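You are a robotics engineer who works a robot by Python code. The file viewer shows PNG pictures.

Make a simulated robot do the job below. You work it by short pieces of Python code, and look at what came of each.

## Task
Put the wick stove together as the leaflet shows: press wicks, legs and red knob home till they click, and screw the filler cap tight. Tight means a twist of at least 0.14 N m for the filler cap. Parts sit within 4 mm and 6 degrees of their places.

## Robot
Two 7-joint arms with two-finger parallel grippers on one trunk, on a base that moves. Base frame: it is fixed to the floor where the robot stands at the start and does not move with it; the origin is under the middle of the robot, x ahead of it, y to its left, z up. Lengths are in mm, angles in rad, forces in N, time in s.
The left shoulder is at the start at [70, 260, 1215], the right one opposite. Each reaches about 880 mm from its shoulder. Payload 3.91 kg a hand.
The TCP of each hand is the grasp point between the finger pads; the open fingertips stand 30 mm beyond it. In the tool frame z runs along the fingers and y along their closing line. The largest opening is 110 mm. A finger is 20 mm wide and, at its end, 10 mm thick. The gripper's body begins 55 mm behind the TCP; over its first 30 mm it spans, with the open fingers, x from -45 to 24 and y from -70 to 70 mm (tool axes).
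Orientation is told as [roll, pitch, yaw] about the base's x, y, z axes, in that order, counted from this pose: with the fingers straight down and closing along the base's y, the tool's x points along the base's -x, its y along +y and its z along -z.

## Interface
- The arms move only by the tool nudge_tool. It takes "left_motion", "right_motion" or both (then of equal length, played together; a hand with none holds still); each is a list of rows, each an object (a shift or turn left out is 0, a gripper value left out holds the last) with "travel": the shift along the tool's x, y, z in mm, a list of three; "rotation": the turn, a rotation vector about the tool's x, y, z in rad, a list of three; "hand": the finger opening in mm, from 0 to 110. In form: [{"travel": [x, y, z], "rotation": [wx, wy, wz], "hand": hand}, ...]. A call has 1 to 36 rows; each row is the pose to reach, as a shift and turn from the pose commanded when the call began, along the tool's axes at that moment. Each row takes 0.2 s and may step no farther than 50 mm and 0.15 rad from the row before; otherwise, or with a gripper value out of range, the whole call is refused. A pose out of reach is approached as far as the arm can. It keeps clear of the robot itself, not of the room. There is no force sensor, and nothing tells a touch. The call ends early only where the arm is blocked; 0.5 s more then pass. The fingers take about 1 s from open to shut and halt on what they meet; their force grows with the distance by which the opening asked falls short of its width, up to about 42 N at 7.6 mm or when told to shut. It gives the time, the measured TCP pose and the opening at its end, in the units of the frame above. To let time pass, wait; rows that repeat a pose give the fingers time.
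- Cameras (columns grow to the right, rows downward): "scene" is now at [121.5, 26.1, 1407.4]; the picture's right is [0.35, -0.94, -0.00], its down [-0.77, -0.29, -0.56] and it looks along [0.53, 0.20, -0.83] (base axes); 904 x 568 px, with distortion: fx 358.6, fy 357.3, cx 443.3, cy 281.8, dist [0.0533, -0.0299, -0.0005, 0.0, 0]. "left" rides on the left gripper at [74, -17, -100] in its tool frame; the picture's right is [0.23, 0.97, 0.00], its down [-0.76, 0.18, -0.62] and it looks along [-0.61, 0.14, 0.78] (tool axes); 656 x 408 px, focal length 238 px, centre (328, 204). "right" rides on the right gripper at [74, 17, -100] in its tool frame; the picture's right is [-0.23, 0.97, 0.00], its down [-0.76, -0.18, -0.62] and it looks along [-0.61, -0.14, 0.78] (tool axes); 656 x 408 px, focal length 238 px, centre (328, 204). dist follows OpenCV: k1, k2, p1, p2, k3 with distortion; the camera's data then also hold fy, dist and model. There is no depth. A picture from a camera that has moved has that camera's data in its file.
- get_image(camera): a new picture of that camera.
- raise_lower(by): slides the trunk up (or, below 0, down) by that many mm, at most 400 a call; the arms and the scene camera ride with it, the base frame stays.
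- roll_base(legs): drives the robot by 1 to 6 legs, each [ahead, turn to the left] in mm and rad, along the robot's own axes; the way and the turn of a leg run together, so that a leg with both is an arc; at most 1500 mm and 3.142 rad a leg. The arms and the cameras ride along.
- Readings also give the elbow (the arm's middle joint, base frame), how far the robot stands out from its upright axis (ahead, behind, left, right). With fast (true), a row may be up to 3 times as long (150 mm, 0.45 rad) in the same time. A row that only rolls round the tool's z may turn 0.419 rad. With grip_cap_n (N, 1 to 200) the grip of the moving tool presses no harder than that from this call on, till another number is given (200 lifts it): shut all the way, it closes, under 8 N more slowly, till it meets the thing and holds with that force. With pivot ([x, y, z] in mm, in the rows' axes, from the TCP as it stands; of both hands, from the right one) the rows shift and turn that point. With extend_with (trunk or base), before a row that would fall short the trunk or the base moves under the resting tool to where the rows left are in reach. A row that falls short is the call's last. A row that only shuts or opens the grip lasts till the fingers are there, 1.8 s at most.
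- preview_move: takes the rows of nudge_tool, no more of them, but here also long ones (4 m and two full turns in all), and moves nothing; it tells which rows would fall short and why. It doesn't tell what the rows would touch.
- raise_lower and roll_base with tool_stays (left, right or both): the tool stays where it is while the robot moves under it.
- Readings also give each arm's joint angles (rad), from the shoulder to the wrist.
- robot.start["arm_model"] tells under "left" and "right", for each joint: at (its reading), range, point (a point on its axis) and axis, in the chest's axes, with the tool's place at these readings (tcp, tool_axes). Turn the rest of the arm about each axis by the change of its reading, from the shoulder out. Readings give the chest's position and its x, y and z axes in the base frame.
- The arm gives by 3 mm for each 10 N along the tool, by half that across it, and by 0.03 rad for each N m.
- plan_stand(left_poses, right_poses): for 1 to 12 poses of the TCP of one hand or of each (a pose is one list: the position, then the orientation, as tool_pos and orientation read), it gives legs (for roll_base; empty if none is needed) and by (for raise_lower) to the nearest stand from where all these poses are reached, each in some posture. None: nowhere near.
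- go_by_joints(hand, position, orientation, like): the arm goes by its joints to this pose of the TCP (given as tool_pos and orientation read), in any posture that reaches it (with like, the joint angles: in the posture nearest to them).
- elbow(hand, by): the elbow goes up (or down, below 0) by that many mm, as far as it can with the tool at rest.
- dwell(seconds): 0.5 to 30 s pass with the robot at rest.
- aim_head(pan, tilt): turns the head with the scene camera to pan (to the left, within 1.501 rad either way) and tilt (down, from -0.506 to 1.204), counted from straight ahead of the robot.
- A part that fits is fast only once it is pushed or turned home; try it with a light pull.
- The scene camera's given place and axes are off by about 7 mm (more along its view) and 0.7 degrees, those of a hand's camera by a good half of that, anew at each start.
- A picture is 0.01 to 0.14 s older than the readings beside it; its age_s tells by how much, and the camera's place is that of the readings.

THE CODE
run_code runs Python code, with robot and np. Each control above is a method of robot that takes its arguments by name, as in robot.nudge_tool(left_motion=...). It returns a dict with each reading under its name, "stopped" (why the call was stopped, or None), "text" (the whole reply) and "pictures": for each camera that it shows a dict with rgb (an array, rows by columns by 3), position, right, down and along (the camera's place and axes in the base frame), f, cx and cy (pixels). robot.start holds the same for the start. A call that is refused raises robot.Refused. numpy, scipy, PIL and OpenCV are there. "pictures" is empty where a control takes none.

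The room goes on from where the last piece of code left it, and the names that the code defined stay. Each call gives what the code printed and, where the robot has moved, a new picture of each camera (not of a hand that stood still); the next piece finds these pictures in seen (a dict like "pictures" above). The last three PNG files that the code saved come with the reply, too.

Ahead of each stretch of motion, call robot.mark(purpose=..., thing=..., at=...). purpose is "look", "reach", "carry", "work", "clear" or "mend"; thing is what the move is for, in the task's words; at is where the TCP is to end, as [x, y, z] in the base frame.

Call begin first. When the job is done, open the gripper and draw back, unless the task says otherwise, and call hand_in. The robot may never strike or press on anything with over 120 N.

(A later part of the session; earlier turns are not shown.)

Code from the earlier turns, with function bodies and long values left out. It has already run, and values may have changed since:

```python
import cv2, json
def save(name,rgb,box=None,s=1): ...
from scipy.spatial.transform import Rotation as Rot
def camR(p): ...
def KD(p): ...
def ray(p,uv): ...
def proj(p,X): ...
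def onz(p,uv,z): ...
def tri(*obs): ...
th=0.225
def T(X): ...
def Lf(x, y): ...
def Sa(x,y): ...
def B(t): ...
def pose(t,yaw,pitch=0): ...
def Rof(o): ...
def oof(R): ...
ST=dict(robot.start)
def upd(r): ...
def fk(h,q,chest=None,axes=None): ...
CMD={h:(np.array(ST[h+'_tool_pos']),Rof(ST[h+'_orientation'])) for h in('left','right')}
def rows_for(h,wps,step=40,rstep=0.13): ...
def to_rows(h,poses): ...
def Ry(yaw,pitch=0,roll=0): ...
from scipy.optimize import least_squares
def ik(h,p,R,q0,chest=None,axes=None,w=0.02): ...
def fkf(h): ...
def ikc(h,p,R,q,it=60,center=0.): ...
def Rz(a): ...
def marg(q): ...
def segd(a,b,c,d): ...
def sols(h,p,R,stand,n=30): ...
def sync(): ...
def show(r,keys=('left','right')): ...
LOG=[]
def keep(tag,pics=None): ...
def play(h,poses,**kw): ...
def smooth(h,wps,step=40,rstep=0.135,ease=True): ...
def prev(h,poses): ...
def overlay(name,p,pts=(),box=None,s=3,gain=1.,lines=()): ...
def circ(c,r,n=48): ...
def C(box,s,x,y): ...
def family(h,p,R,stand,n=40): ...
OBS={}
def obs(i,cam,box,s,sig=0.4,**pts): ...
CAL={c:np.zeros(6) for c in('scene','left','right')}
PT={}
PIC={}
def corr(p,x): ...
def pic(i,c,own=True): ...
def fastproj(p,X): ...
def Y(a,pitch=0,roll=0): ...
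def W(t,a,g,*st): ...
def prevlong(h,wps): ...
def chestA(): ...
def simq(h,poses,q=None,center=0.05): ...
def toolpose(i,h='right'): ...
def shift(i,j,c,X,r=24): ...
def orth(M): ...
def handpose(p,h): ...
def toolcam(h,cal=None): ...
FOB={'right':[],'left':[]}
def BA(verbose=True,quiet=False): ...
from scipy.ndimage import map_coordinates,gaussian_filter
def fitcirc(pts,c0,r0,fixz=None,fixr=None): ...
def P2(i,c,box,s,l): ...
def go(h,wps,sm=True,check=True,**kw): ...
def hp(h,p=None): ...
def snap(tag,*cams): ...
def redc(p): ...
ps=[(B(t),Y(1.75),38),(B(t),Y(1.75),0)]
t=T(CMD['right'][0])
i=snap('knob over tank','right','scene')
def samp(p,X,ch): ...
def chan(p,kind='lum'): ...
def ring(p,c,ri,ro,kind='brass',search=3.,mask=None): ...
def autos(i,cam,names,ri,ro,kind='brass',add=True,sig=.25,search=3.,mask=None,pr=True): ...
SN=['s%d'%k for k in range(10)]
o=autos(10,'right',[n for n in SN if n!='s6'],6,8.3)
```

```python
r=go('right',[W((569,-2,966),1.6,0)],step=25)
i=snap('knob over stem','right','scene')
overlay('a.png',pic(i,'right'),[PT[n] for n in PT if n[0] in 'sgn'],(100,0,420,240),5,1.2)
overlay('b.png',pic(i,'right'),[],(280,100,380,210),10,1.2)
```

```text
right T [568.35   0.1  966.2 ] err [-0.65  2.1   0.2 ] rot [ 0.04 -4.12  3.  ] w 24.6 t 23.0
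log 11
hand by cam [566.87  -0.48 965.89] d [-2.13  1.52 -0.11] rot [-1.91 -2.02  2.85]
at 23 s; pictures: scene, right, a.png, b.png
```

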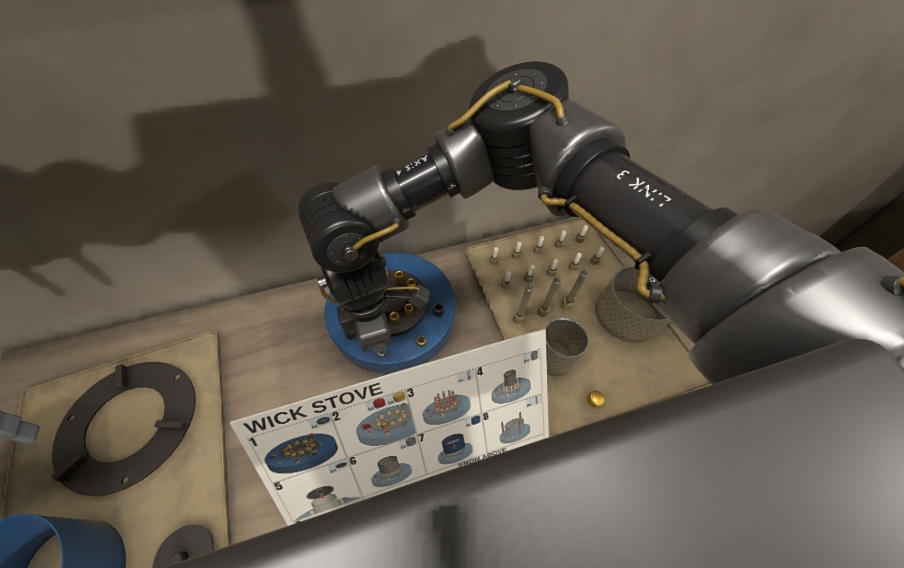

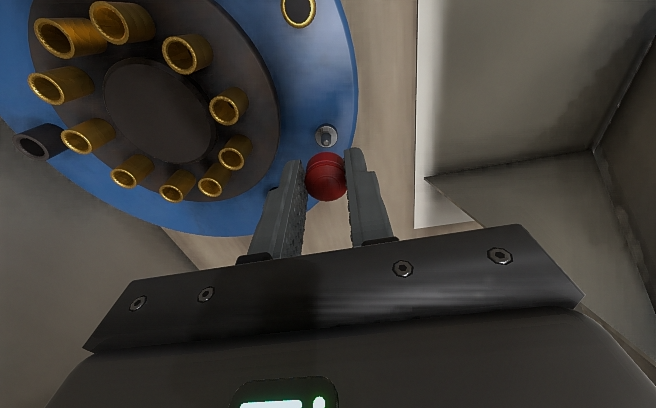

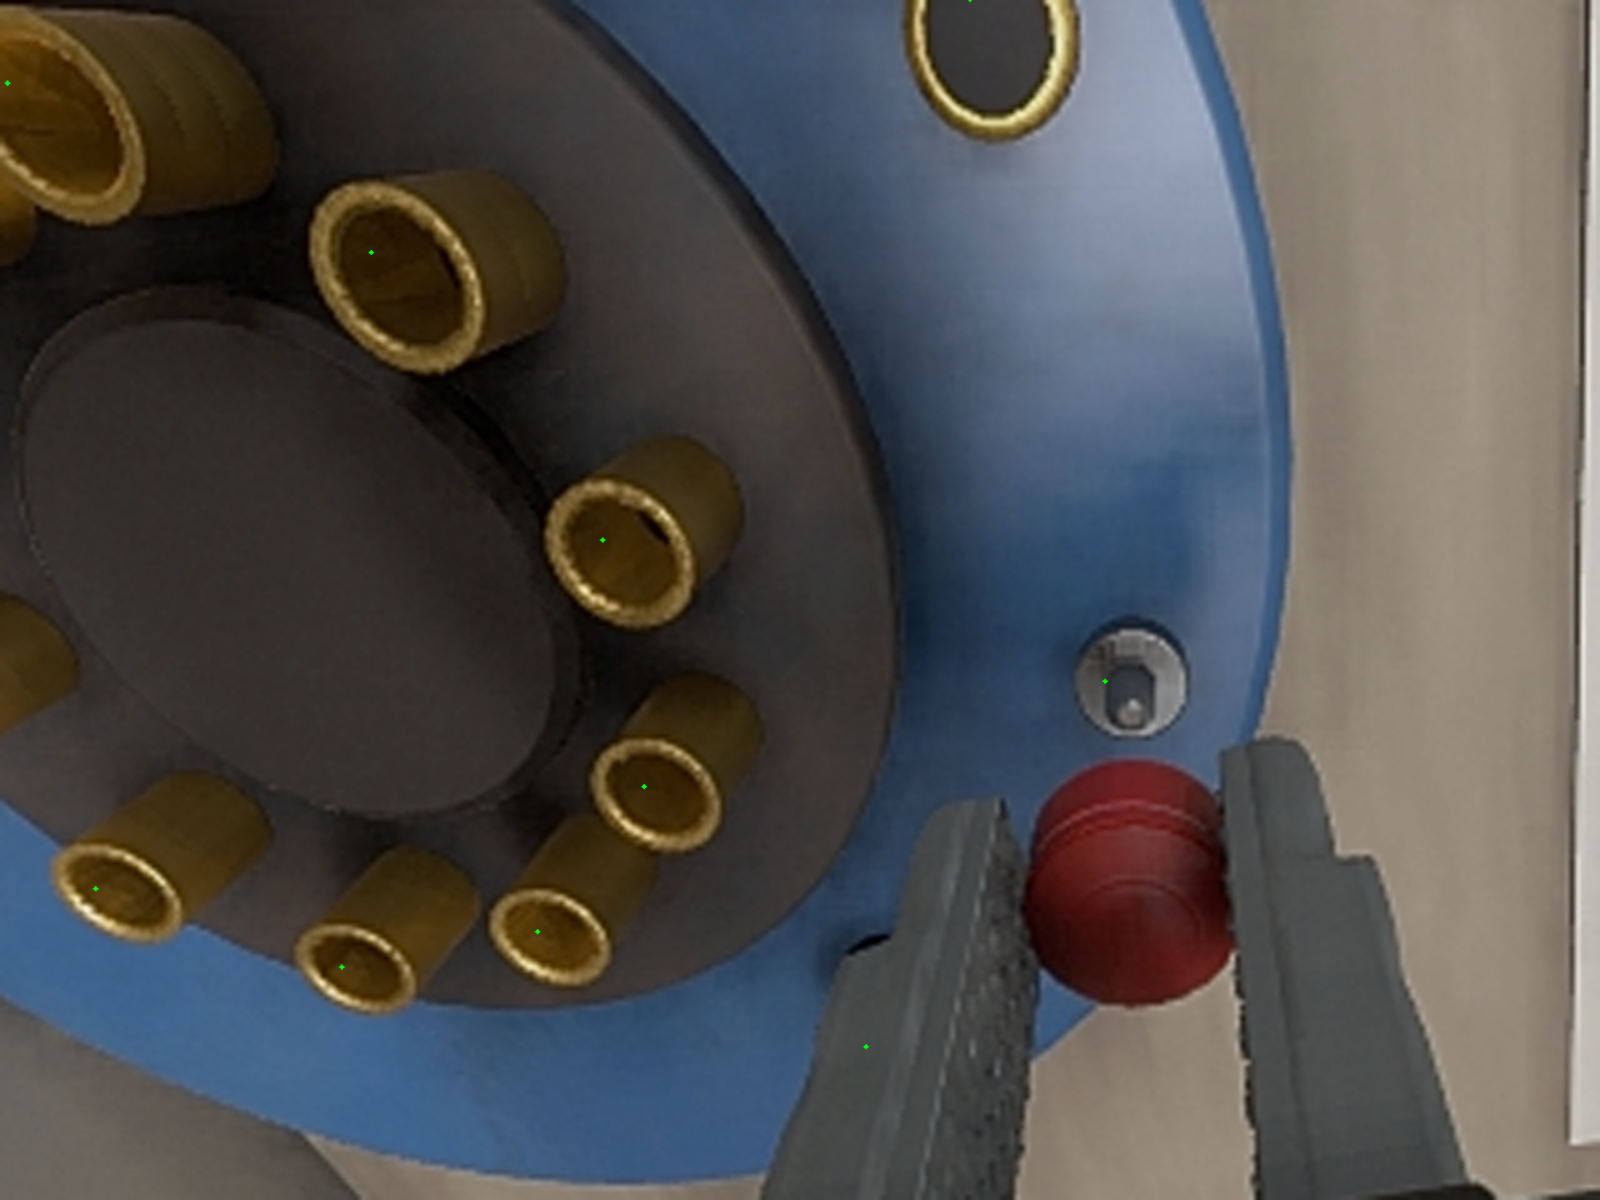

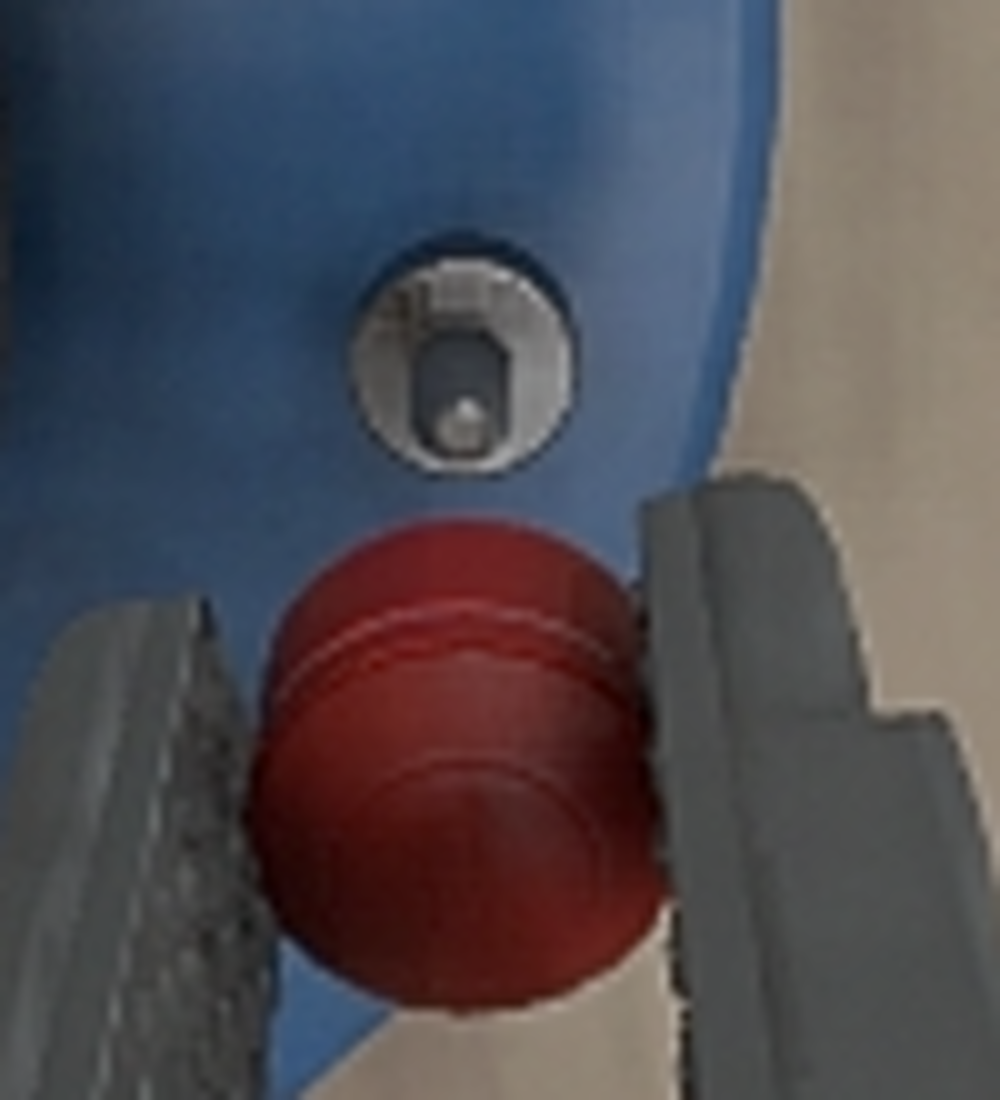

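```python
o=autos(11,'right',SN,6.3,8.55,search=4);autos(11,'right',['g0'],7.15,10.2,'r',search=4)
PT['stemb']=PT['stem'].copy()
obs(11,'right',(280,100),10,0.3,stemb=(463,366),stem=(463,429));obs(3,'scene',(315,240),8,0.3,stemb=(535,893),stem=(528,877))
FOB['right']=[(X,u) for X,u in FOB['right']]
for xy,X in [((742,288),(10,12.3,30)),((303,393),(10,-12.3,30))]: FOB['right'].append((np.array(X,float),np.array(C((270,120),10,*xy))))
for xy,X in [((873,294),(10,21.1,30)),((288,423),(10,-21.1,30))]: FOB['right'].append((np.array(X,float),np.array(C((250,110),8,*xy))))
from scipy.sparse import lil_matrix
FG={'right':np.zeros(2),'left':np.zeros(2)}
def cq(p,x):
    Rm=np.array([p['right'],p['down'],p['along']]);q={k:v for k,v in p.items() if k!='rgb'};q['position']=p['position']+Rm.T@x[:3];q['right'],q['down'],q['along']=cv2.Rodrigues(np.array(x[3:6],float))[0].T@Rm;return q
SPC={'scene':np.array([.5,.5,.5,.001,.001,.001]),'right':np.array([.7,.7,.7,.0015,.0015,.0015]),'left':np.array([.7,.7,.7,.0015,.0015,.0015])}
def polyres(X,idx,n,c=None):
    z=X[:,0]+1j*X[:,1];w=np.exp(-2j*np.pi*np.array(idx)/n)
    if c is None: c,a=np.linalg.lstsq(np.c_[np.ones(len(z)),w],z,rcond=None)[0]
    else: a=((z-c)/w).mean()
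    e=z-c-a*w;return np.r_[e.real,e.imag],c,a
def BA(verbose=True,quiet=False):
    names=sorted({k[2] for k in OBS});names=[n for n in names if sum(k[2]==n for k in OBS)>=2]
    ks=sorted({k[:2] for k in OBS});cams=list(CAL)
    X0=np.array([PT[n] if n in PT else tri(*[(pic(*k[:2]),v[0]) for k,v in OBS.items() if k[2]==n])[0] for n in names])
    G={k:[(names.index(kk[2]),*v) for kk,v in OBS.items() if kk[:2]==k and kk[2] in names] for k in ks}
    G={k:(np.array([a[0] for a in g]),np.array([a[1] for a in g]),np.array([a[2] for a in g])) for k,g in G.items() if g};ks=list(G)
    sc={'scene':np.array([4,4,7,.008,.008,.008]),'left':np.array([2.5,2.5,4,.005,.005,.005]),'right':np.array([2.5,2.5,4,.005,.005,.005])}
    gi=lambda c:[i for i,n in enumerate(names) if n[0]==c and n[1:].isdigit()]
    grp=[g for g in map(gi,'swglh') if len(g)>1];si,ggi=gi('s'),gi('g');ist,isb=names.index('stem'),names.index('stemb')
    base={k:cq(corr(LOG[k[0]]['pics'][k[1]],np.zeros(6)),np.zeros(6)) for k in ks};tc={h:toolcam(h,np.zeros(6)) for h in FOB};sp=np.array([SPC[k[1]] for k in ks]);n0=22
    def f(x,det=False):
        cal=x[:18].reshape(3,6);fg=x[18:22].reshape(2,2);pp=x[n0:n0+6*len(ks)].reshape(-1,6);X=x[n0+6*len(ks):].reshape(-1,3);r=[(cal[j]/sc[c]) for j,c in enumerate(cams)]+[(pp/sp).ravel(),fg.ravel()/[.7,1,.7,1],(fg[0]-fg[1])/.2];D={}
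        for j,k in enumerate(ks):
            p=cq(cq(base[k],cal[cams.index(k[1])]),pp[j]);e=fastproj(p,X[G[k][0]])-G[k][1];r.append((e/G[k][2][:,None]).ravel());D[k]=e
        for g in grp: r.append((X[g,2]-X[g,2].mean())/0.1)
        e,c,a=polyres(X[si],range(10),10);r.append(e/.05);e,_,_=polyres(X[ggi],range(3),3,c);r.append(e/.1);r.append((X[ist,:2]-X[isb,:2])/.05)
        for j,h in enumerate(FOB):
            if FOB[h]:
                F=np.array([a[0] for a in FOB[h]]);F[:,1]+=np.sign(F[:,1])*fg[j,0];F[:,2]+=fg[j,1]
                e=fastproj(cq(tc[h],cal[cams.index(h)]),F)-np.array([a[1] for a in FOB[h]]);r.append(e.ravel()/0.6)
                if det: print('fingers',h,fg[j],e.round(1).tolist())
        if det: print('tank',T(np.array([c.real,c.imag,X[si,2].mean()])),abs(a),np.angle(a)-th)
        return D if det else np.concatenate(r)
    x0=np.r_[np.concatenate([CAL[c] for c in cams]),FG['right'],FG['left'],np.concatenate([PIC.get(k,np.zeros(6)) for k in ks]),X0.ravel()]
    r=least_squares(f,x0,x_scale='jac',loss='soft_l1',f_scale=3,max_nfev=15);x=r.x
    for j,c in enumerate(cams): CAL[c]=x[6*j:6*j+6]
    FG['right'],FG['left']=x[18:20],x[20:22]
    for j,k in enumerate(ks): PIC[k]=x[n0+6*j:n0+6+6*j]
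    for n,X in zip(names,x[n0+6*len(ks):].reshape(-1,3)): PT[n]=X
    sd=np.sqrt(np.diag(np.linalg.inv(r.jac.T@r.jac)))
    for j,c in enumerate(cams): print(c,CAL[c]*[1,1,1,1e3,1e3,1e3],'+-',sd[6*j:6*j+6]*[1,1,1,1e3,1e3,1e3])
    for k,e in f(x,True).items():
        if not quiet or k[0]>=len(LOG)-3: print(k,'rms %.2f'%np.sqrt((e**2).mean()),PIC[k]*[1,1,1,1e3,1e3,1e3],[(names[i],ee.round(1).tolist()) for i,ee in zip(G[k][0],e) if np.abs(ee).max()>1.2])
    if verbose:
        for n,s in zip(names,sd[n0+6*len(ks):].reshape(-1,3)):
            if verbose is True or n in verbose: print(n,T(PT[n]),s.round(1))
BA(['s0','s5','g0','g1','g2','neck','stem','stemb','w1','w8','cap'])
```

```text
s0 [727.66 -40.89 915.08] [-3.15  1.92] [ 6.38  8.58 80.    0.11]
s1 [717.28 -71.83 915.07] [-3.15  2.31] [ 6.38  8.43 80.    0.1 ]
s2 [690.91 -90.87 915.13] [-2.57  2.98] [ 6.32  8.67 78.    0.16]
s3 [658.33 -90.77 915.11] [-1.92  3.24] [ 6.29  8.63 76.    0.14]
s4 [632.07 -71.45 915.12] [-1.37  2.83] [ 6.55  8.7  80.    0.13]
s5 [622.02 -40.3  915.11] [-1.37  2.1 ] [ 6.49  8.66 80.    0.14]
s6 [632.11  -9.31 915.11] [-1.31  1.57] [ 6.4   8.53 80.    0.12]
s7 [658.72   9.69 915.11] [-1.53  1.22] [ 6.46  8.56 80.    0.13]
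s8 [691.2    9.49 915.11] [-2.23  0.85] [ 6.32  8.44 80.    0.1 ]
s9 [717.56  -9.84 915.11] [-2.96  1.3 ] [ 6.35  8.42 80.    0.12]
g0 [779.12 -40.89 902.41] [-2.28  1.47] [ 7.05  9.99 68.    0.1 ]
scene [-1.8   2.55 -7.4   1.88 -3.53 -6.9 ] +- [1.45 1.66 1.45 2.17 1.95 1.45]
left [ 2.26 -1.09  0.23  0.86 -0.09  2.57] +- [1.58 1.67 1.75 2.64 2.65 2.16]
right [ 2.59 -0.42  1.87 -3.39 -5.53 -3.15] +- [0.21 0.5  0.89 1.56 1.21 1.25]
fingers right [1.24 0.09] [[-0.0, -0.4], [-0.1, -0.2], [0.7, -0.2], [0.7, 1.1], [-0.3, 0.1], [-0.9, -0.3], [0.3, 0.4], [0.1, 1.1], [-0.3, -0.0], [0.1, -0.0], [0.1, -0.7]]
tank [677.23 -41.7  914.99] 53.70776647353289 -0.002565393439481728
(0, 'right') rms 0.27 [ 0.27 -0.19  0.19  0.19  0.15 -0.59] []
(0, 'scene') rms 0.17 [-0.03  0.13  0.02  0.08 -0.41  0.33] []
(1, 'left') rms 0.23 [ 0.18 -0.09  0.01  0.08 -0.01  0.23] []
(1, 'right') rms 0.26 [-0.34  0.26  0.08 -0.58 -0.31  0.33] []
(2, 'scene') rms 0.19 [ 0.19 -0.    0.18 -0.    0.04  0.4 ] []
(3, 'right') rms 0.20 [ 0.26 -0.4   0.17  0.24 -0.64  1.23] []
(3, 'scene') rms 0.20 [-0.21 -0.08 -0.24 -0.03  0.34 -0.86] []
(4, 'right') rms 0.26 [-0.07 -0.09 -0.33 -0.07 -0.69  1.  ] []
(10, 'right') rms 0.08 [ 0.09 -0.33  0.06  1.    0.7  -0.43] []
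(11, 'right') rms 0.10 [-0.5  -0.33 -1.09 -0.14 -0.41 -1.3 ] []
cap [ 376.79 -379.21  842.76] [0.6 0.6 1.4]
g0 [782.61 -41.9  902.74] [0.8 0.9 1.2]
g1 [ 624.36 -132.89  902.75] [0.6 0.7 1.2]
g2 [624.72  49.71 902.76] [0.6 0.9 1.2]
neck [567.83 -81.46 894.03] [0.5 0.7 1.3]
s0 [730.95 -41.85 915.01] [0.7 0.8 1.2]
s5 [623.52 -41.56 914.98] [0.5 0.7 1.2]
stem [567.82  -1.18 896.62] [0.6 0.8 1.5]
stemb [567.83  -1.19 885.55] [0.6 0.8 1.5]
w1 [ 755.69 -375.6   877.89] [1.  0.8 1.3]
w8 [ 682.79 -496.54  877.89] [0.9 0.7 1.3]
at 23 s; pictures: none, as the robot has not moved
```

```python
def truehand(i,h='right'):
    p=pic(i,h);t=toolcam(h);Rh=camR(p).T@camR(t);return p['position']-Rh@t['position'],Rh
tcR=toolcam('right')
top=[(tcR,C((280,100),10,*xy)) for xy in [(465,650),(380,665),(300,715),(248,810),(290,935),(370,992),(465,1012),(570,992),(645,935),(560,672),(630,715)]]
bot=[(tcR,C((280,100),10,*xy)) for xy in [(465,516),(390,530),(325,568),(280,630),(545,533),(605,568)]]
for z in (15,16,17,18): c,rr,e=fitcirc(top,(0,0,z),13,fixz=z);print('top',c,rr,e)
for z in (31,32,33,34): c,rr,e=fitcirc(bot,(0,0,z),13,fixz=z,fixr=12.9);print('bot',c,rr,e)
for i in (4,10,11):
    t,Rh=truehand(i);print(i,T(t),T(Rot.from_matrix(Rh@Y(1.6 if i>4 else np.pi/2).T).as_rotvec()*1000),T(np.array(LOG[i]['st']['right_tool_pos'])))
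print(Rh.T@(PT['stem']-t),Rh.T@(PT['stemb']-t))
pts=[(pic(11,'right'),C((100,0),5,*xy)) for xy in [(1270,500),(1262,650),(1255,300),(1220,150),(1175,10)]]+[(pic(10,'right'),C((80,0),5,*xy)) for xy in [(1447,640),(1420,420),(1330,220),(1200,50)]]
c0=(PT['s0']+PT['s5'])/2
pts2=[(pic(10,'right'),C((40,0),4,*xy)) for xy in [(5,330),(90,560),(200,690),(400,850),(600,950),(790,995)]]
print([(z,np.round([np.linalg.norm((onz(p,u,z)-c0)[:2]) for p,u in pts+pts2],1)) for z in (880,883)])
```

```text
top [-1.28  0.38 15.  ] 12.373071188592858 0.06542615357059815
top [-1.93  0.21 16.  ] 12.481921503229524 0.0660017995395758
top [-2.58  0.04 17.  ] 12.590771801069929 0.06657746659641661
top [-3.23 -0.13 18.  ] 12.699622082080912 0.06715315455610804
bot [-1.89  0.19 31.  ] 12.9 0.10996149520028534
bot [-2.35  0.05 32.  ] 12.9 0.09524768066884302
bot [-2.8 -0.1 33. ] 12.9 0.0805905275835011
bot [-3.26 -0.24 34.  ] 12.9 0.0662308013655194
4 [ 388.85 -498.59  985.6 ] [1.63 0.84 0.51] [ 389.32 -498.83  985.  ]
10 [576.84 -45.12 984.18] [-3.04 -4.14  5.16] [576.86 -45.65 984.3 ]
11 [567.22  -1.49 966.55] [-2.   -3.15  3.62] [568.35   0.1  966.2 ]
[-0.44 -0.39 69.93] [-0.46 -0.37 81.  ]
[(880, array([135.8, 136.7, 136. , 135.8, 136. , 135.6, 137.8, 137.6, 136.6, 138.4, 143.3, 141.6, 138.9, 138.7, 139.6])), (883, array([135.6, 136.3, 135.9, 135.7, 135.9, 135.3, 137.7, 137.6, 136.6, 135.5, 139.8, 137.8, 134.8, 134.6, 135.9]))]
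at 23 s; pictures: none, as the robot has not moved
```

```python
def gripmask(h,w,extra=None):
    """pixels hidden by the gripper"""
    t=toolcam(h);m=np.zeros((408,656),np.uint8)
    for sg in(1,-1):
        for (z0,z1,tk) in((30.5,10,12),(12,-55,20)):
            P_=np.array([[x,sg*(w/2+1+d),z] for x in(-10.5,10.5) for d in(0,tk) for z in(z0,z1)],float)
            cv2.fillConvexPoly(m,cv2.convexHull(np.round(fastproj(t,P_)).astype(np.int32)),1)
    poly=np.array([(0,408),(82,347),(128,279),(522,222),(586,293),(656,360),(656,408)]) if h=='right' else np.array([(0,408),(0,365),(52,305),(118,232),(510,288),(552,358),(600,408)])
    cv2.fillPoly(m,[poly.astype(np.int32)],1)
    if extra is not None: cv2.fillConvexPoly(m,cv2.convexHull(np.round(fastproj(t,extra)).astype(np.int32)),1)
    return cv2.dilate(m,np.ones((3,3),np.uint8))
def pnp(i,h,names=None):
    ks=[k for k in OBS if k[:2]==(i,h) and k[2] in PT and (names is None or k[2] in names)];b=cq(corr(LOG[i]['pics'][h],CAL[h]),np.zeros(6))
    X=np.array([PT[k[2]] for k in ks]);u=np.array([OBS[k][0] for k in ks]);s=np.array([OBS[k][1] for k in ks])[:,None]
    r=least_squares(lambda x:np.r_[((fastproj(cq(b,x),X)-u)/s).ravel(),x/SPC[h]/1.2],np.zeros(6),x_scale=SPC[h],loss='soft_l1',f_scale=2)
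    PIC[(i,h)]=r.x;e=fastproj(cq(b,r.x),X)-u;return len(ks),float(np.sqrt((e**2).mean()).round(2))
def cyl(x,y,z0,z1,r): return np.vstack([circ((x,y,z0),r,16),circ((x,y,z1),r,16)])
def locate(i,h='right',extra=None,socks=None,pr=True):
    m=gripmask(h,LOG[i]['st'][h+'_grip_width'],extra)
    for search in(3.2,0.8):
        autos(i,h,SN if socks is None else socks,6.35,8.55,mask=m,pr=False,search=search);autos(i,h,['g0','g1','g2'],7.1,10.1,'r',mask=m,pr=False,sig=.4,search=search);res=pnp(i,h)
    t,Rh=truehand(i,h)
    if pr: print('located',res,PIC[(i,h)]*[1,1,1,1e3,1e3,1e3],'hand',T(t),'true-cmd',T(t-CMD[h][0]),'rot',T(Rot.from_matrix(Rh@CMD[h][1].T).as_rotvec()*1000))
    return t,Rh
t,Rh=truehand(11);KN=np.array([-2.6,0,32.6])
d=PT['stem']+[0,0,3]-(t+Rh@KN);print(T(d))
r=go('right',[(CMD['right'][0]+d*[1,1,.5],Y(1.6),0,20),(CMD['right'][0]+d,Y(1.6),0,10)],sm=False)
i=snap('knob hover','right');t,Rh=locate(i,extra=cyl(-2.6,0,12,33,13.5));print('knob-stem',T(t+Rh@KN-PT['stem']))
overlay('a.png',pic(i,'right'),[PT['stem']],(100,0,420,240),5,1.2,[circ(PT[n],8.5) for n in SN]+[circ(PT['stemb'],8.5)])
```

```text
[  0.58  -2.22 -34.32]
right T [569.39  -3.42 930.1 ] err [-0.19  0.8  -1.58] rot [-0.46 -2.19  3.  ] w 24.6 t 24.1
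log 12
hand by cam [567.93  -3.71 932.21] d [-1.65  0.51  0.53] rot [ 0.68 -3.81  3.61]
located (7, 0.08) [-1.06 -0.37 -0.88  0.82  1.04 -0.49] hand [568.67  -4.79 932.61] true-cmd [-0.92 -0.58  0.93] rot [-0.03 -3.15  4.63]
knob-stem [ 0.86 -1.02  3.38]
at 24 s; pictures: scene, right, a.png
```

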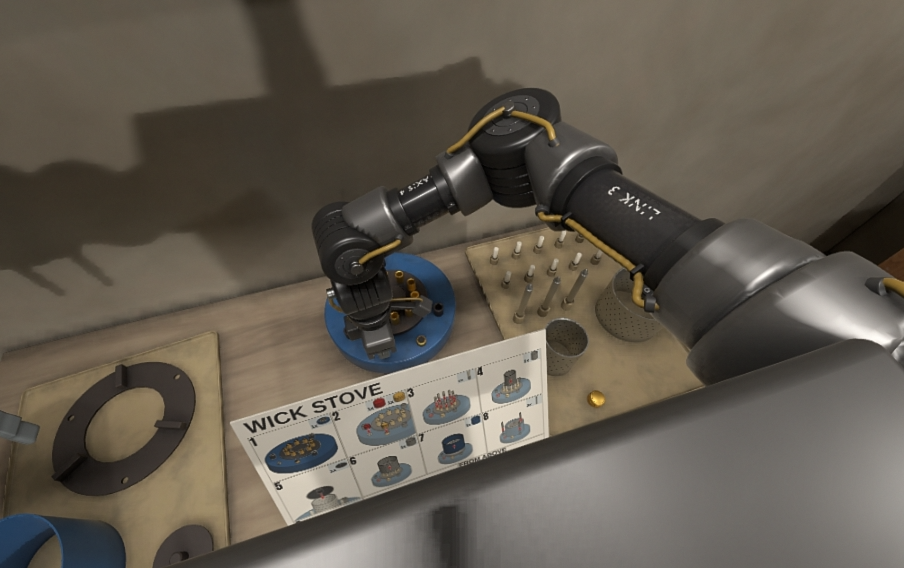

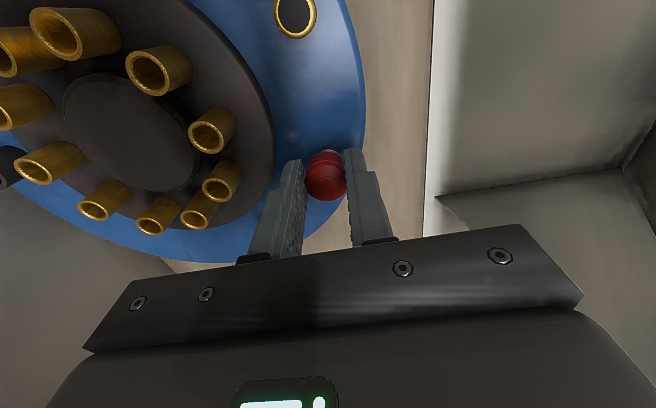

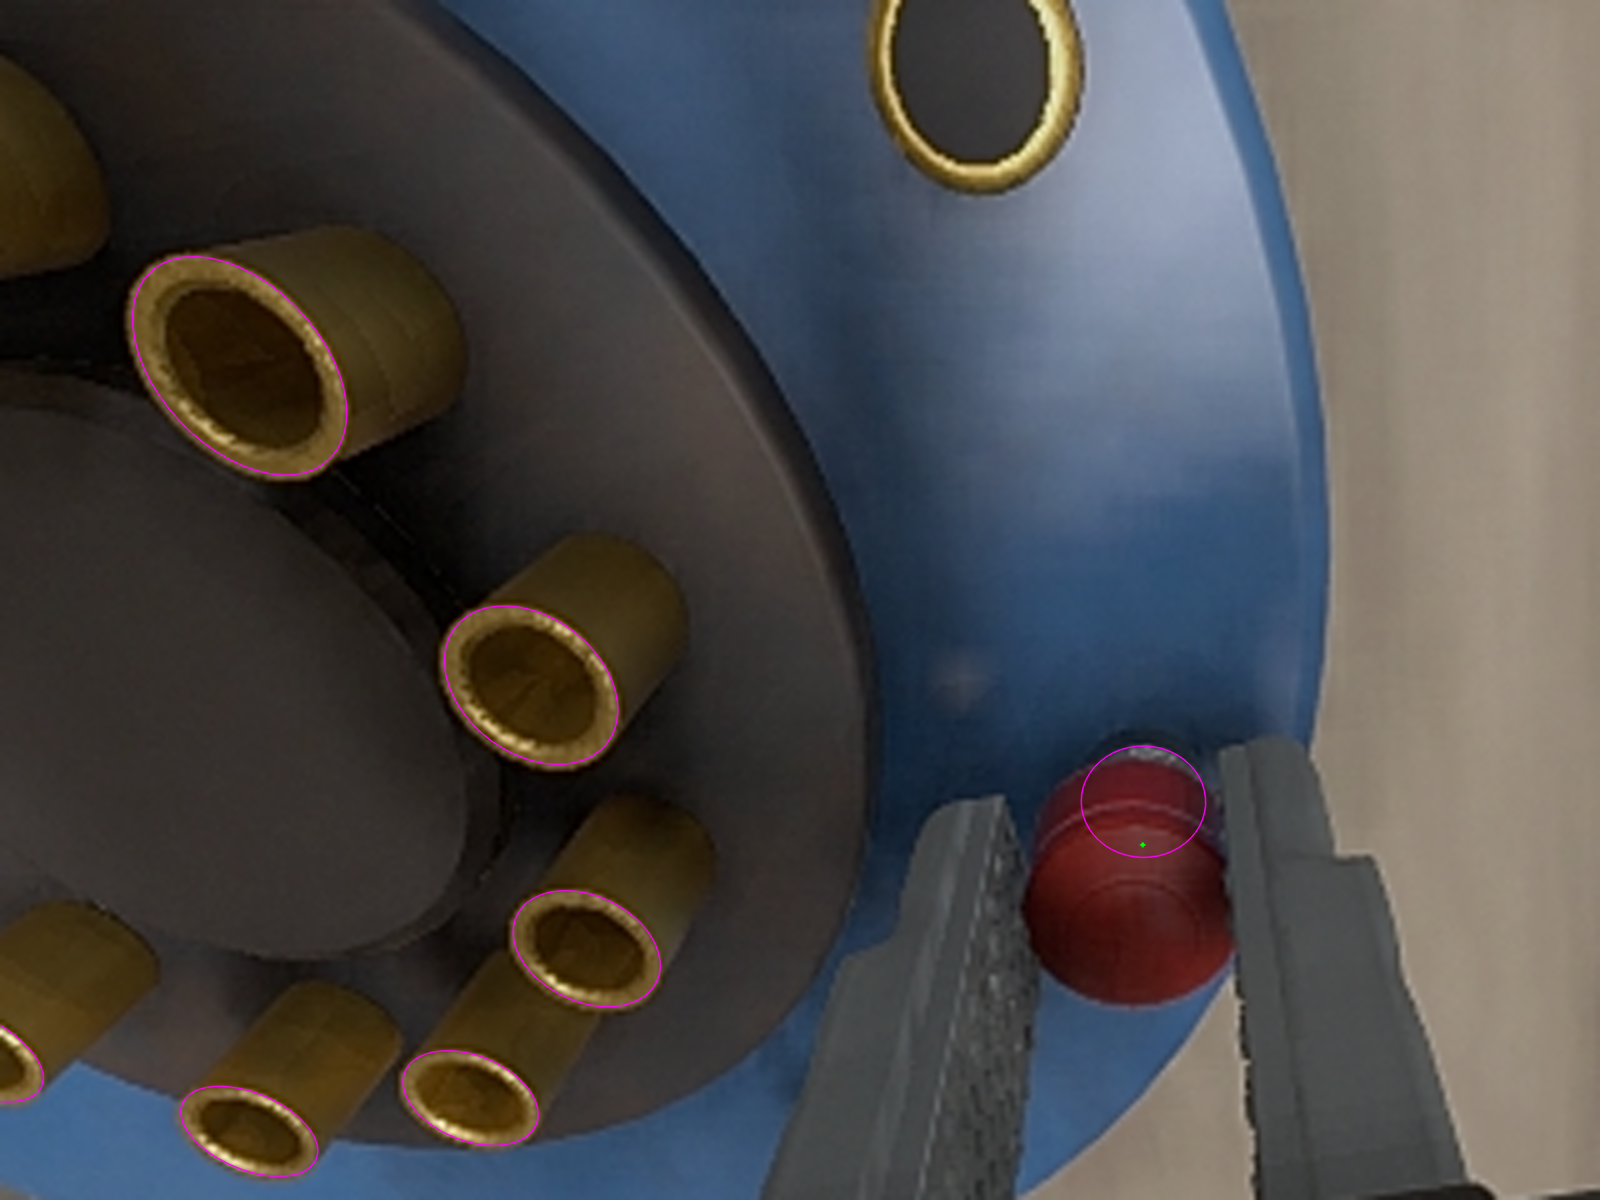

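```python
robot.mark(purpose='work',thing='red knob (press home)',at=[float(x) for x in CMD['right'][0]-[0,0,14.5]])
p0=CMD['right'][0]+B((-0.7,0.85,0));Rr=Y(1.6)
r=play('right',[(p0-[0,0,z],Rr,0) for z in (1.5,5,9,13,17,20.5)])
i=snap('knob press','right');t,Rh=locate(i,extra=cyl(-2.6,0,10,33,13.5));print('knob-disc',T(t+Rh@KN-PT['stemb']))
overlay('a.png',pic(i,'right'),[],(280,100,380,210),10,1.2,[circ(PT['stemb'],8.5)])
```

```text
right T [568.35  -3.49 919.  ] err [-0.54 -0.12  7.82] rot [ 1.27 -4.84  4.  ] w 24.6 t 25.8
log 13
hand by cam [567.33  -2.4  919.66] d [-1.55  0.97  8.49] rot [-0.11 -4.63  3.28]
located (8, 0.1) [-0.79 -1.05 -0.55 -0.09  0.11 -0.1 ] hand [567.88  -3.68 919.45] true-cmd [-1.01 -0.31  8.27] rot [-0.01 -4.63  3.43]
knob-disc [0.11 0.1  1.3 ]
at 26 s; pictures: scene, right, a.png
```

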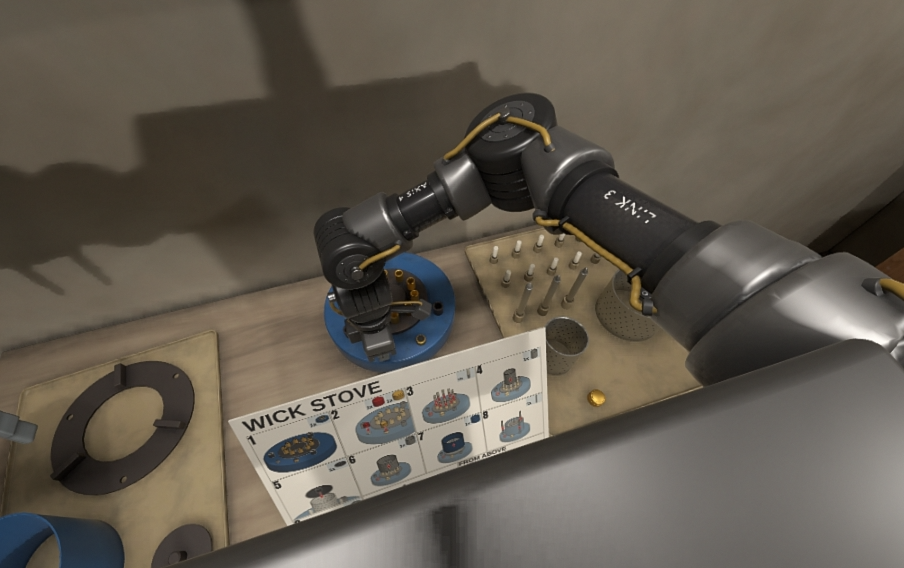

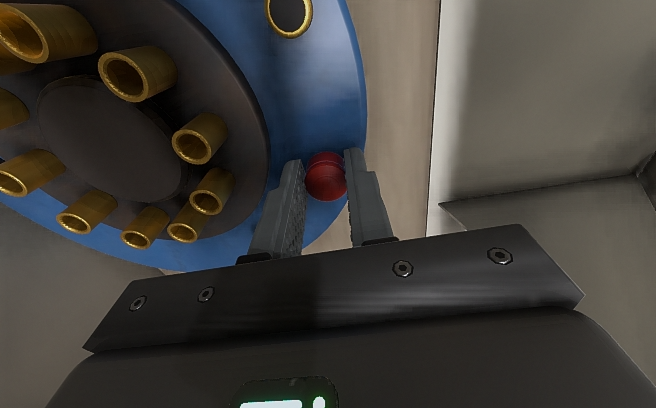

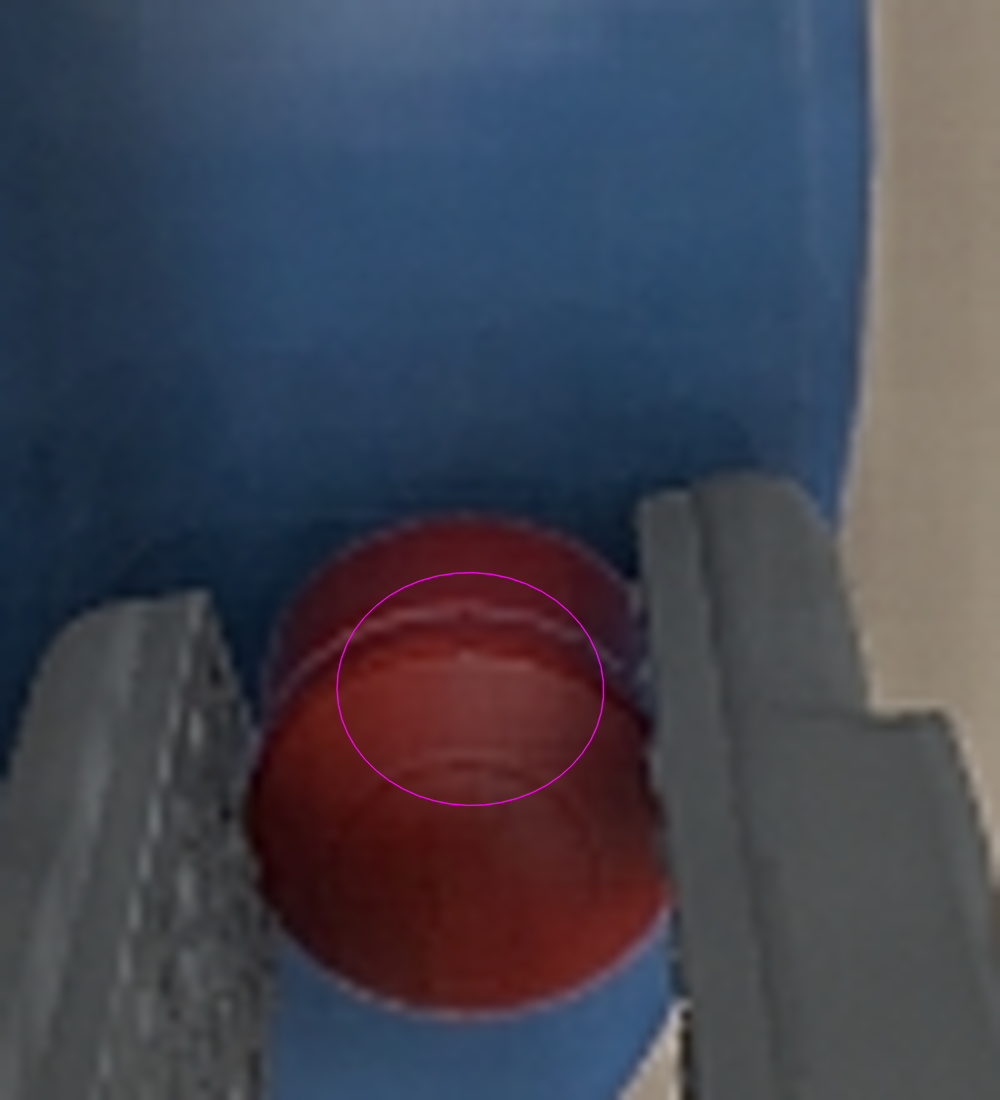

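```python
p0=CMD['right'][0].copy()
r=play('right',[(p0-[0,0,z],Rr,0) for z in (2.5,5)])
i=snap('knob press2','right');t,Rh=locate(i,extra=cyl(-2.6,0,10,33,13.5));print('knob-disc',T(t+Rh@KN-PT['stemb']),redc(LOG[i]['pics']['right']),redc(LOG[i-1]['pics']['right']))
overlay('a.png',pic(i,'right'),[],(280,100,380,210),10,1.2,[circ(PT['stemb'],8.5)])
```

```text
right T [568.24  -3.06 917.  ] err [-0.64  0.31 10.82] rot [ 3.2  -4.33  3.99] w 25.1 t 26.5
log 14
hand by cam [566.61  -3.5  917.57] d [-2.27 -0.13 11.39] rot [ 2.53 -5.36  5.49]
located (8, 0.13) [-1.02  1.01 -1.2   0.25 -1.34  0.22] hand [567.76  -3.72 919.13] true-cmd [-1.12 -0.35 12.96] rot [ 2.12 -6.19  4.48]
knob-disc [0.04 0.14 0.99] (array([327.09, 176.63]), array([ 307,  153,   40,   48, 1219], dtype=int32)) (array([327.14, 176.37]), array([ 308,  152,   39,   49, 1166], dtype=int32))
at 27 s; pictures: scene, a.png
```

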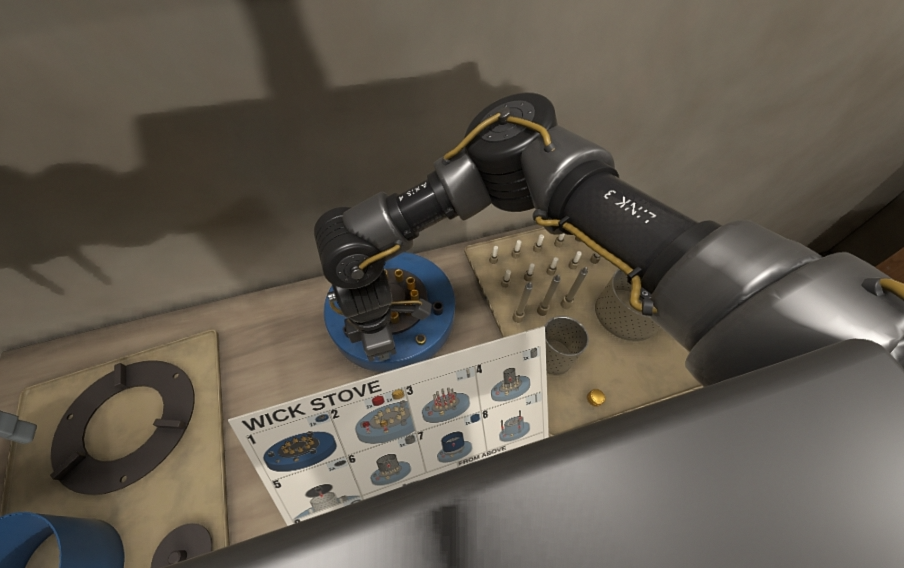

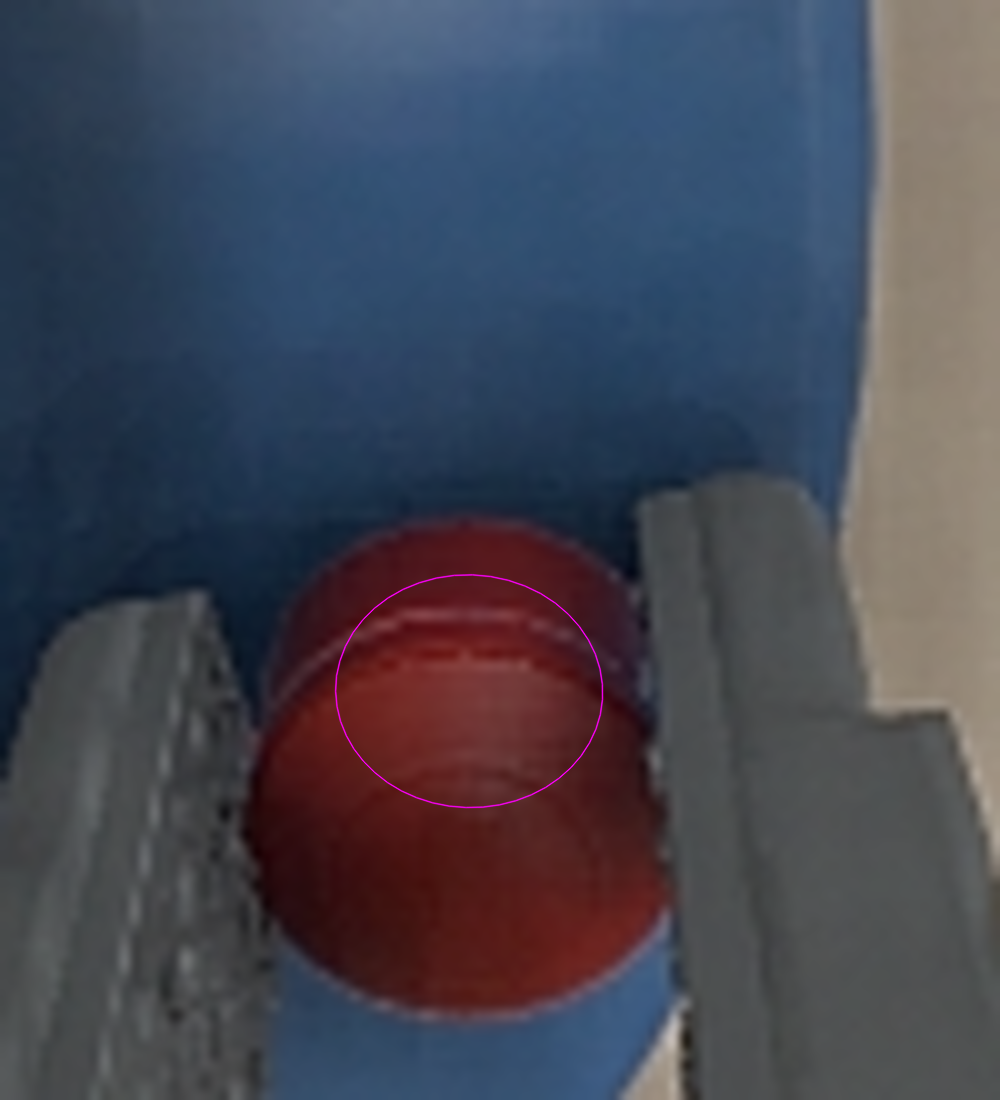

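```python
p0=CMD['right'][0].copy()
robot.mark(purpose='work',thing='red knob (light pull to check)',at=[float(p0[0]),float(p0[1]),921.])
r=play('right',[(np.r_[p0[:2],z],Rr,0) for z in (913,918.5,921.2)])
i=snap('knob pull','right');t,Rh=locate(i,extra=cyl(-2.6,0,10,33,13.5));print('knob-disc',T(t+Rh@KN-PT['stemb']),redc(LOG[i]['pics']['right']))
```

```text
right T [568.75  -3.07 921.1 ] err [-0.13  0.3  -0.1 ] rot [ 0.76 -2.9   4.  ] w 24.4 t 27.6
log 15
hand by cam [567.62  -2.24 923.7 ] d [-1.26  1.13  2.5 ] rot [-0.59 -3.18  2.32]
located (8, 0.16) [-0.71 -2.03  0.28  1.23  0.96 -0.24] hand [567.92  -3.86 922.13] true-cmd [-0.97 -0.49  0.93] rot [-1.68 -2.34  3.1 ]
knob-disc [ 0.08 -0.12  3.97] (array([327.04, 176.93]), array([ 308,  153,   39,   49, 1222], dtype=int32))
at 28 s; pictures: scene, right
```

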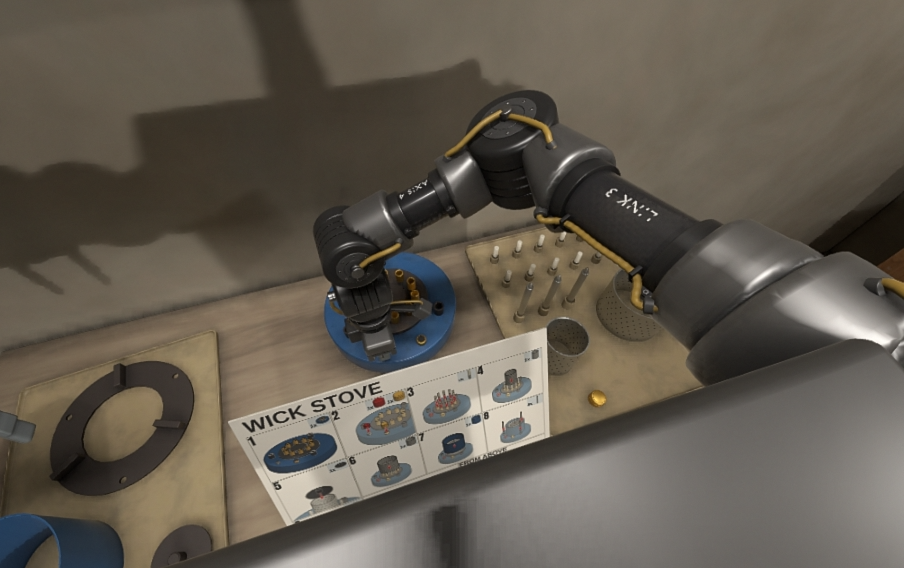

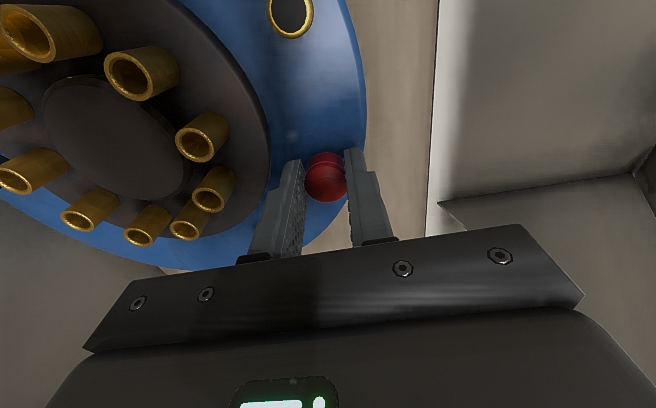

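```python
p0=CMD['right'][0].copy()
robot.mark(purpose='mend',thing='red knob (lift clear, press home again)',at=[float(p0[0]),float(p0[1]),918.])
r=play('right',[(np.r_[p0[:2],z],Rr,0) for z in (930,942,946)])
i=snap('knob clear','right');t,Rh=locate(i,extra=cyl(-2.6,0,10,33,13.5));print('knob-disc',T(t+Rh@KN-PT['stemb']),redc(LOG[i]['pics']['right']))
overlay('a.png',pic(i,'right'),[],(280,100,380,210),10,1.2,[circ(PT['stemb'],8.5)])
```

```text
right T [570.3   -4.35 946.9 ] err [ 1.42 -0.98  0.9 ] rot [-1.17 -3.41  4.  ] w 24.4 t 28.6
log 16
hand by cam [568.91  -4.74 946.43] d [ 0.03 -1.38  0.43] rot [-0.52 -4.82  2.84]
located (11, 0.16) [-0.05  0.19  0.53  1.73  0.78  0.47] hand [568.93  -4.43 946.01] true-cmd [ 0.04 -1.07  0.01] rot [-2.03 -3.59  2.95]
knob-disc [ 1.13 -0.71 27.85] (array([326.48, 175.62]), array([ 307,  153,   40,   49, 1219], dtype=int32))
at 29 s; pictures: scene, right, a.png
```

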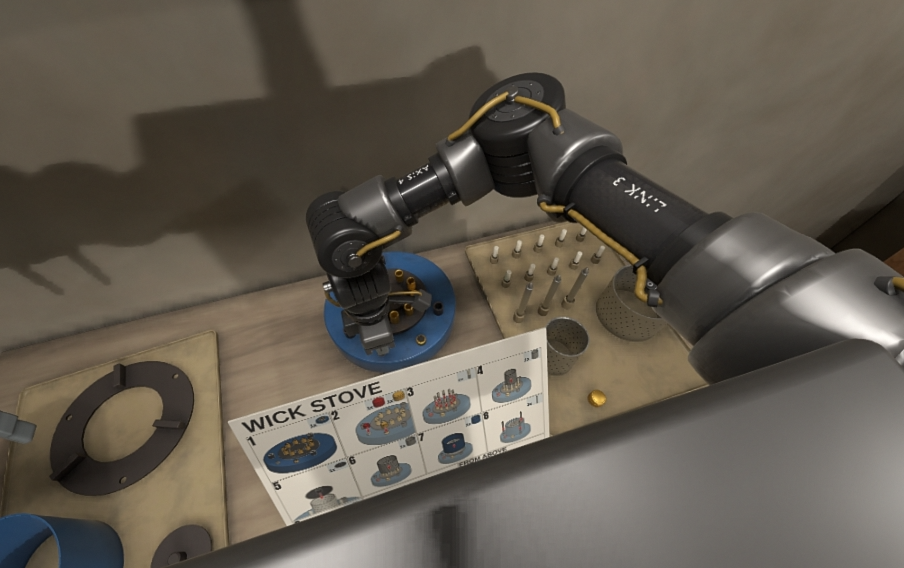

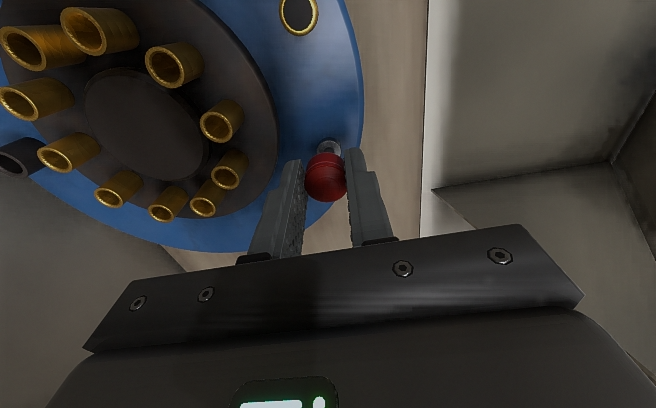

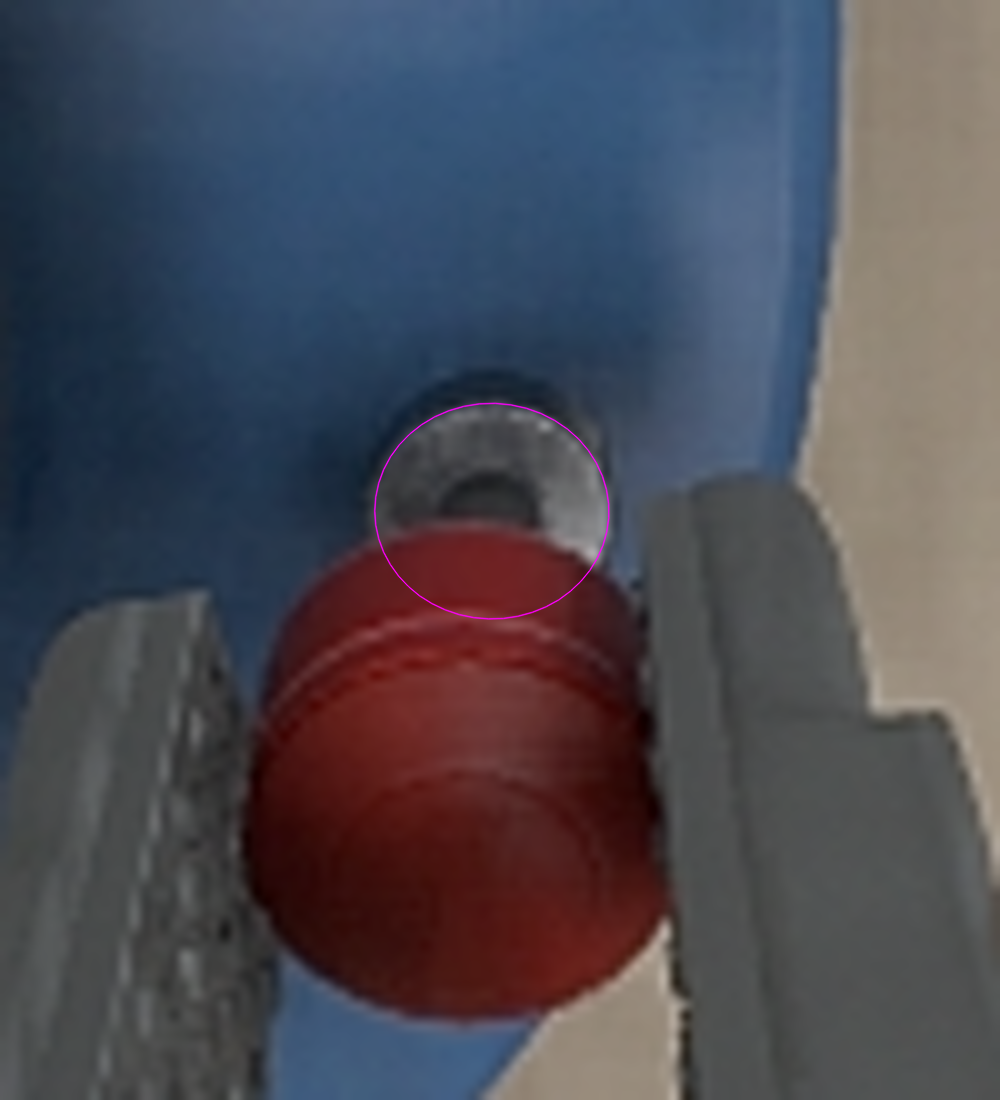

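```python
r=play('right',[(np.r_[p0[:2],z],Rr,0) for z in (936,930,925,920,915,910,906)])
i=snap('knob press3','right');t,Rh=locate(i,extra=cyl(-2.6,0,10,33,13.5));print('knob-disc',T(t+Rh@KN-PT['stemb']),redc(LOG[i]['pics']['right']))
overlay('a.png',pic(i,'right'),[],(280,100,380,210),10,1.2,[circ(PT['stemb'],8.5)])
```

```text
right T [568.29  -1.94 917.  ] err [-0.59  1.43 11.  ] rot [ 3.71 -6.27  2.99] w 24.9 t 30.4
log 17
hand by cam [568.12  -2.29 917.97] d [-0.77  1.08 11.97] rot [ 2.44 -6.11  3.92]
located (7, 0.11) [-0.1  -0.75 -0.99  1.07  0.78 -0.75] hand [567.87  -3.58 918.19] true-cmd [-1.02 -0.21 12.19] rot [ 1.41 -5.76  4.98]
knob-disc [0.13 0.26 0.05] (array([327.49, 177.63]), array([ 309,  153,   38,   49, 1131], dtype=int32))
at 30 s; pictures: scene, right, a.png
```

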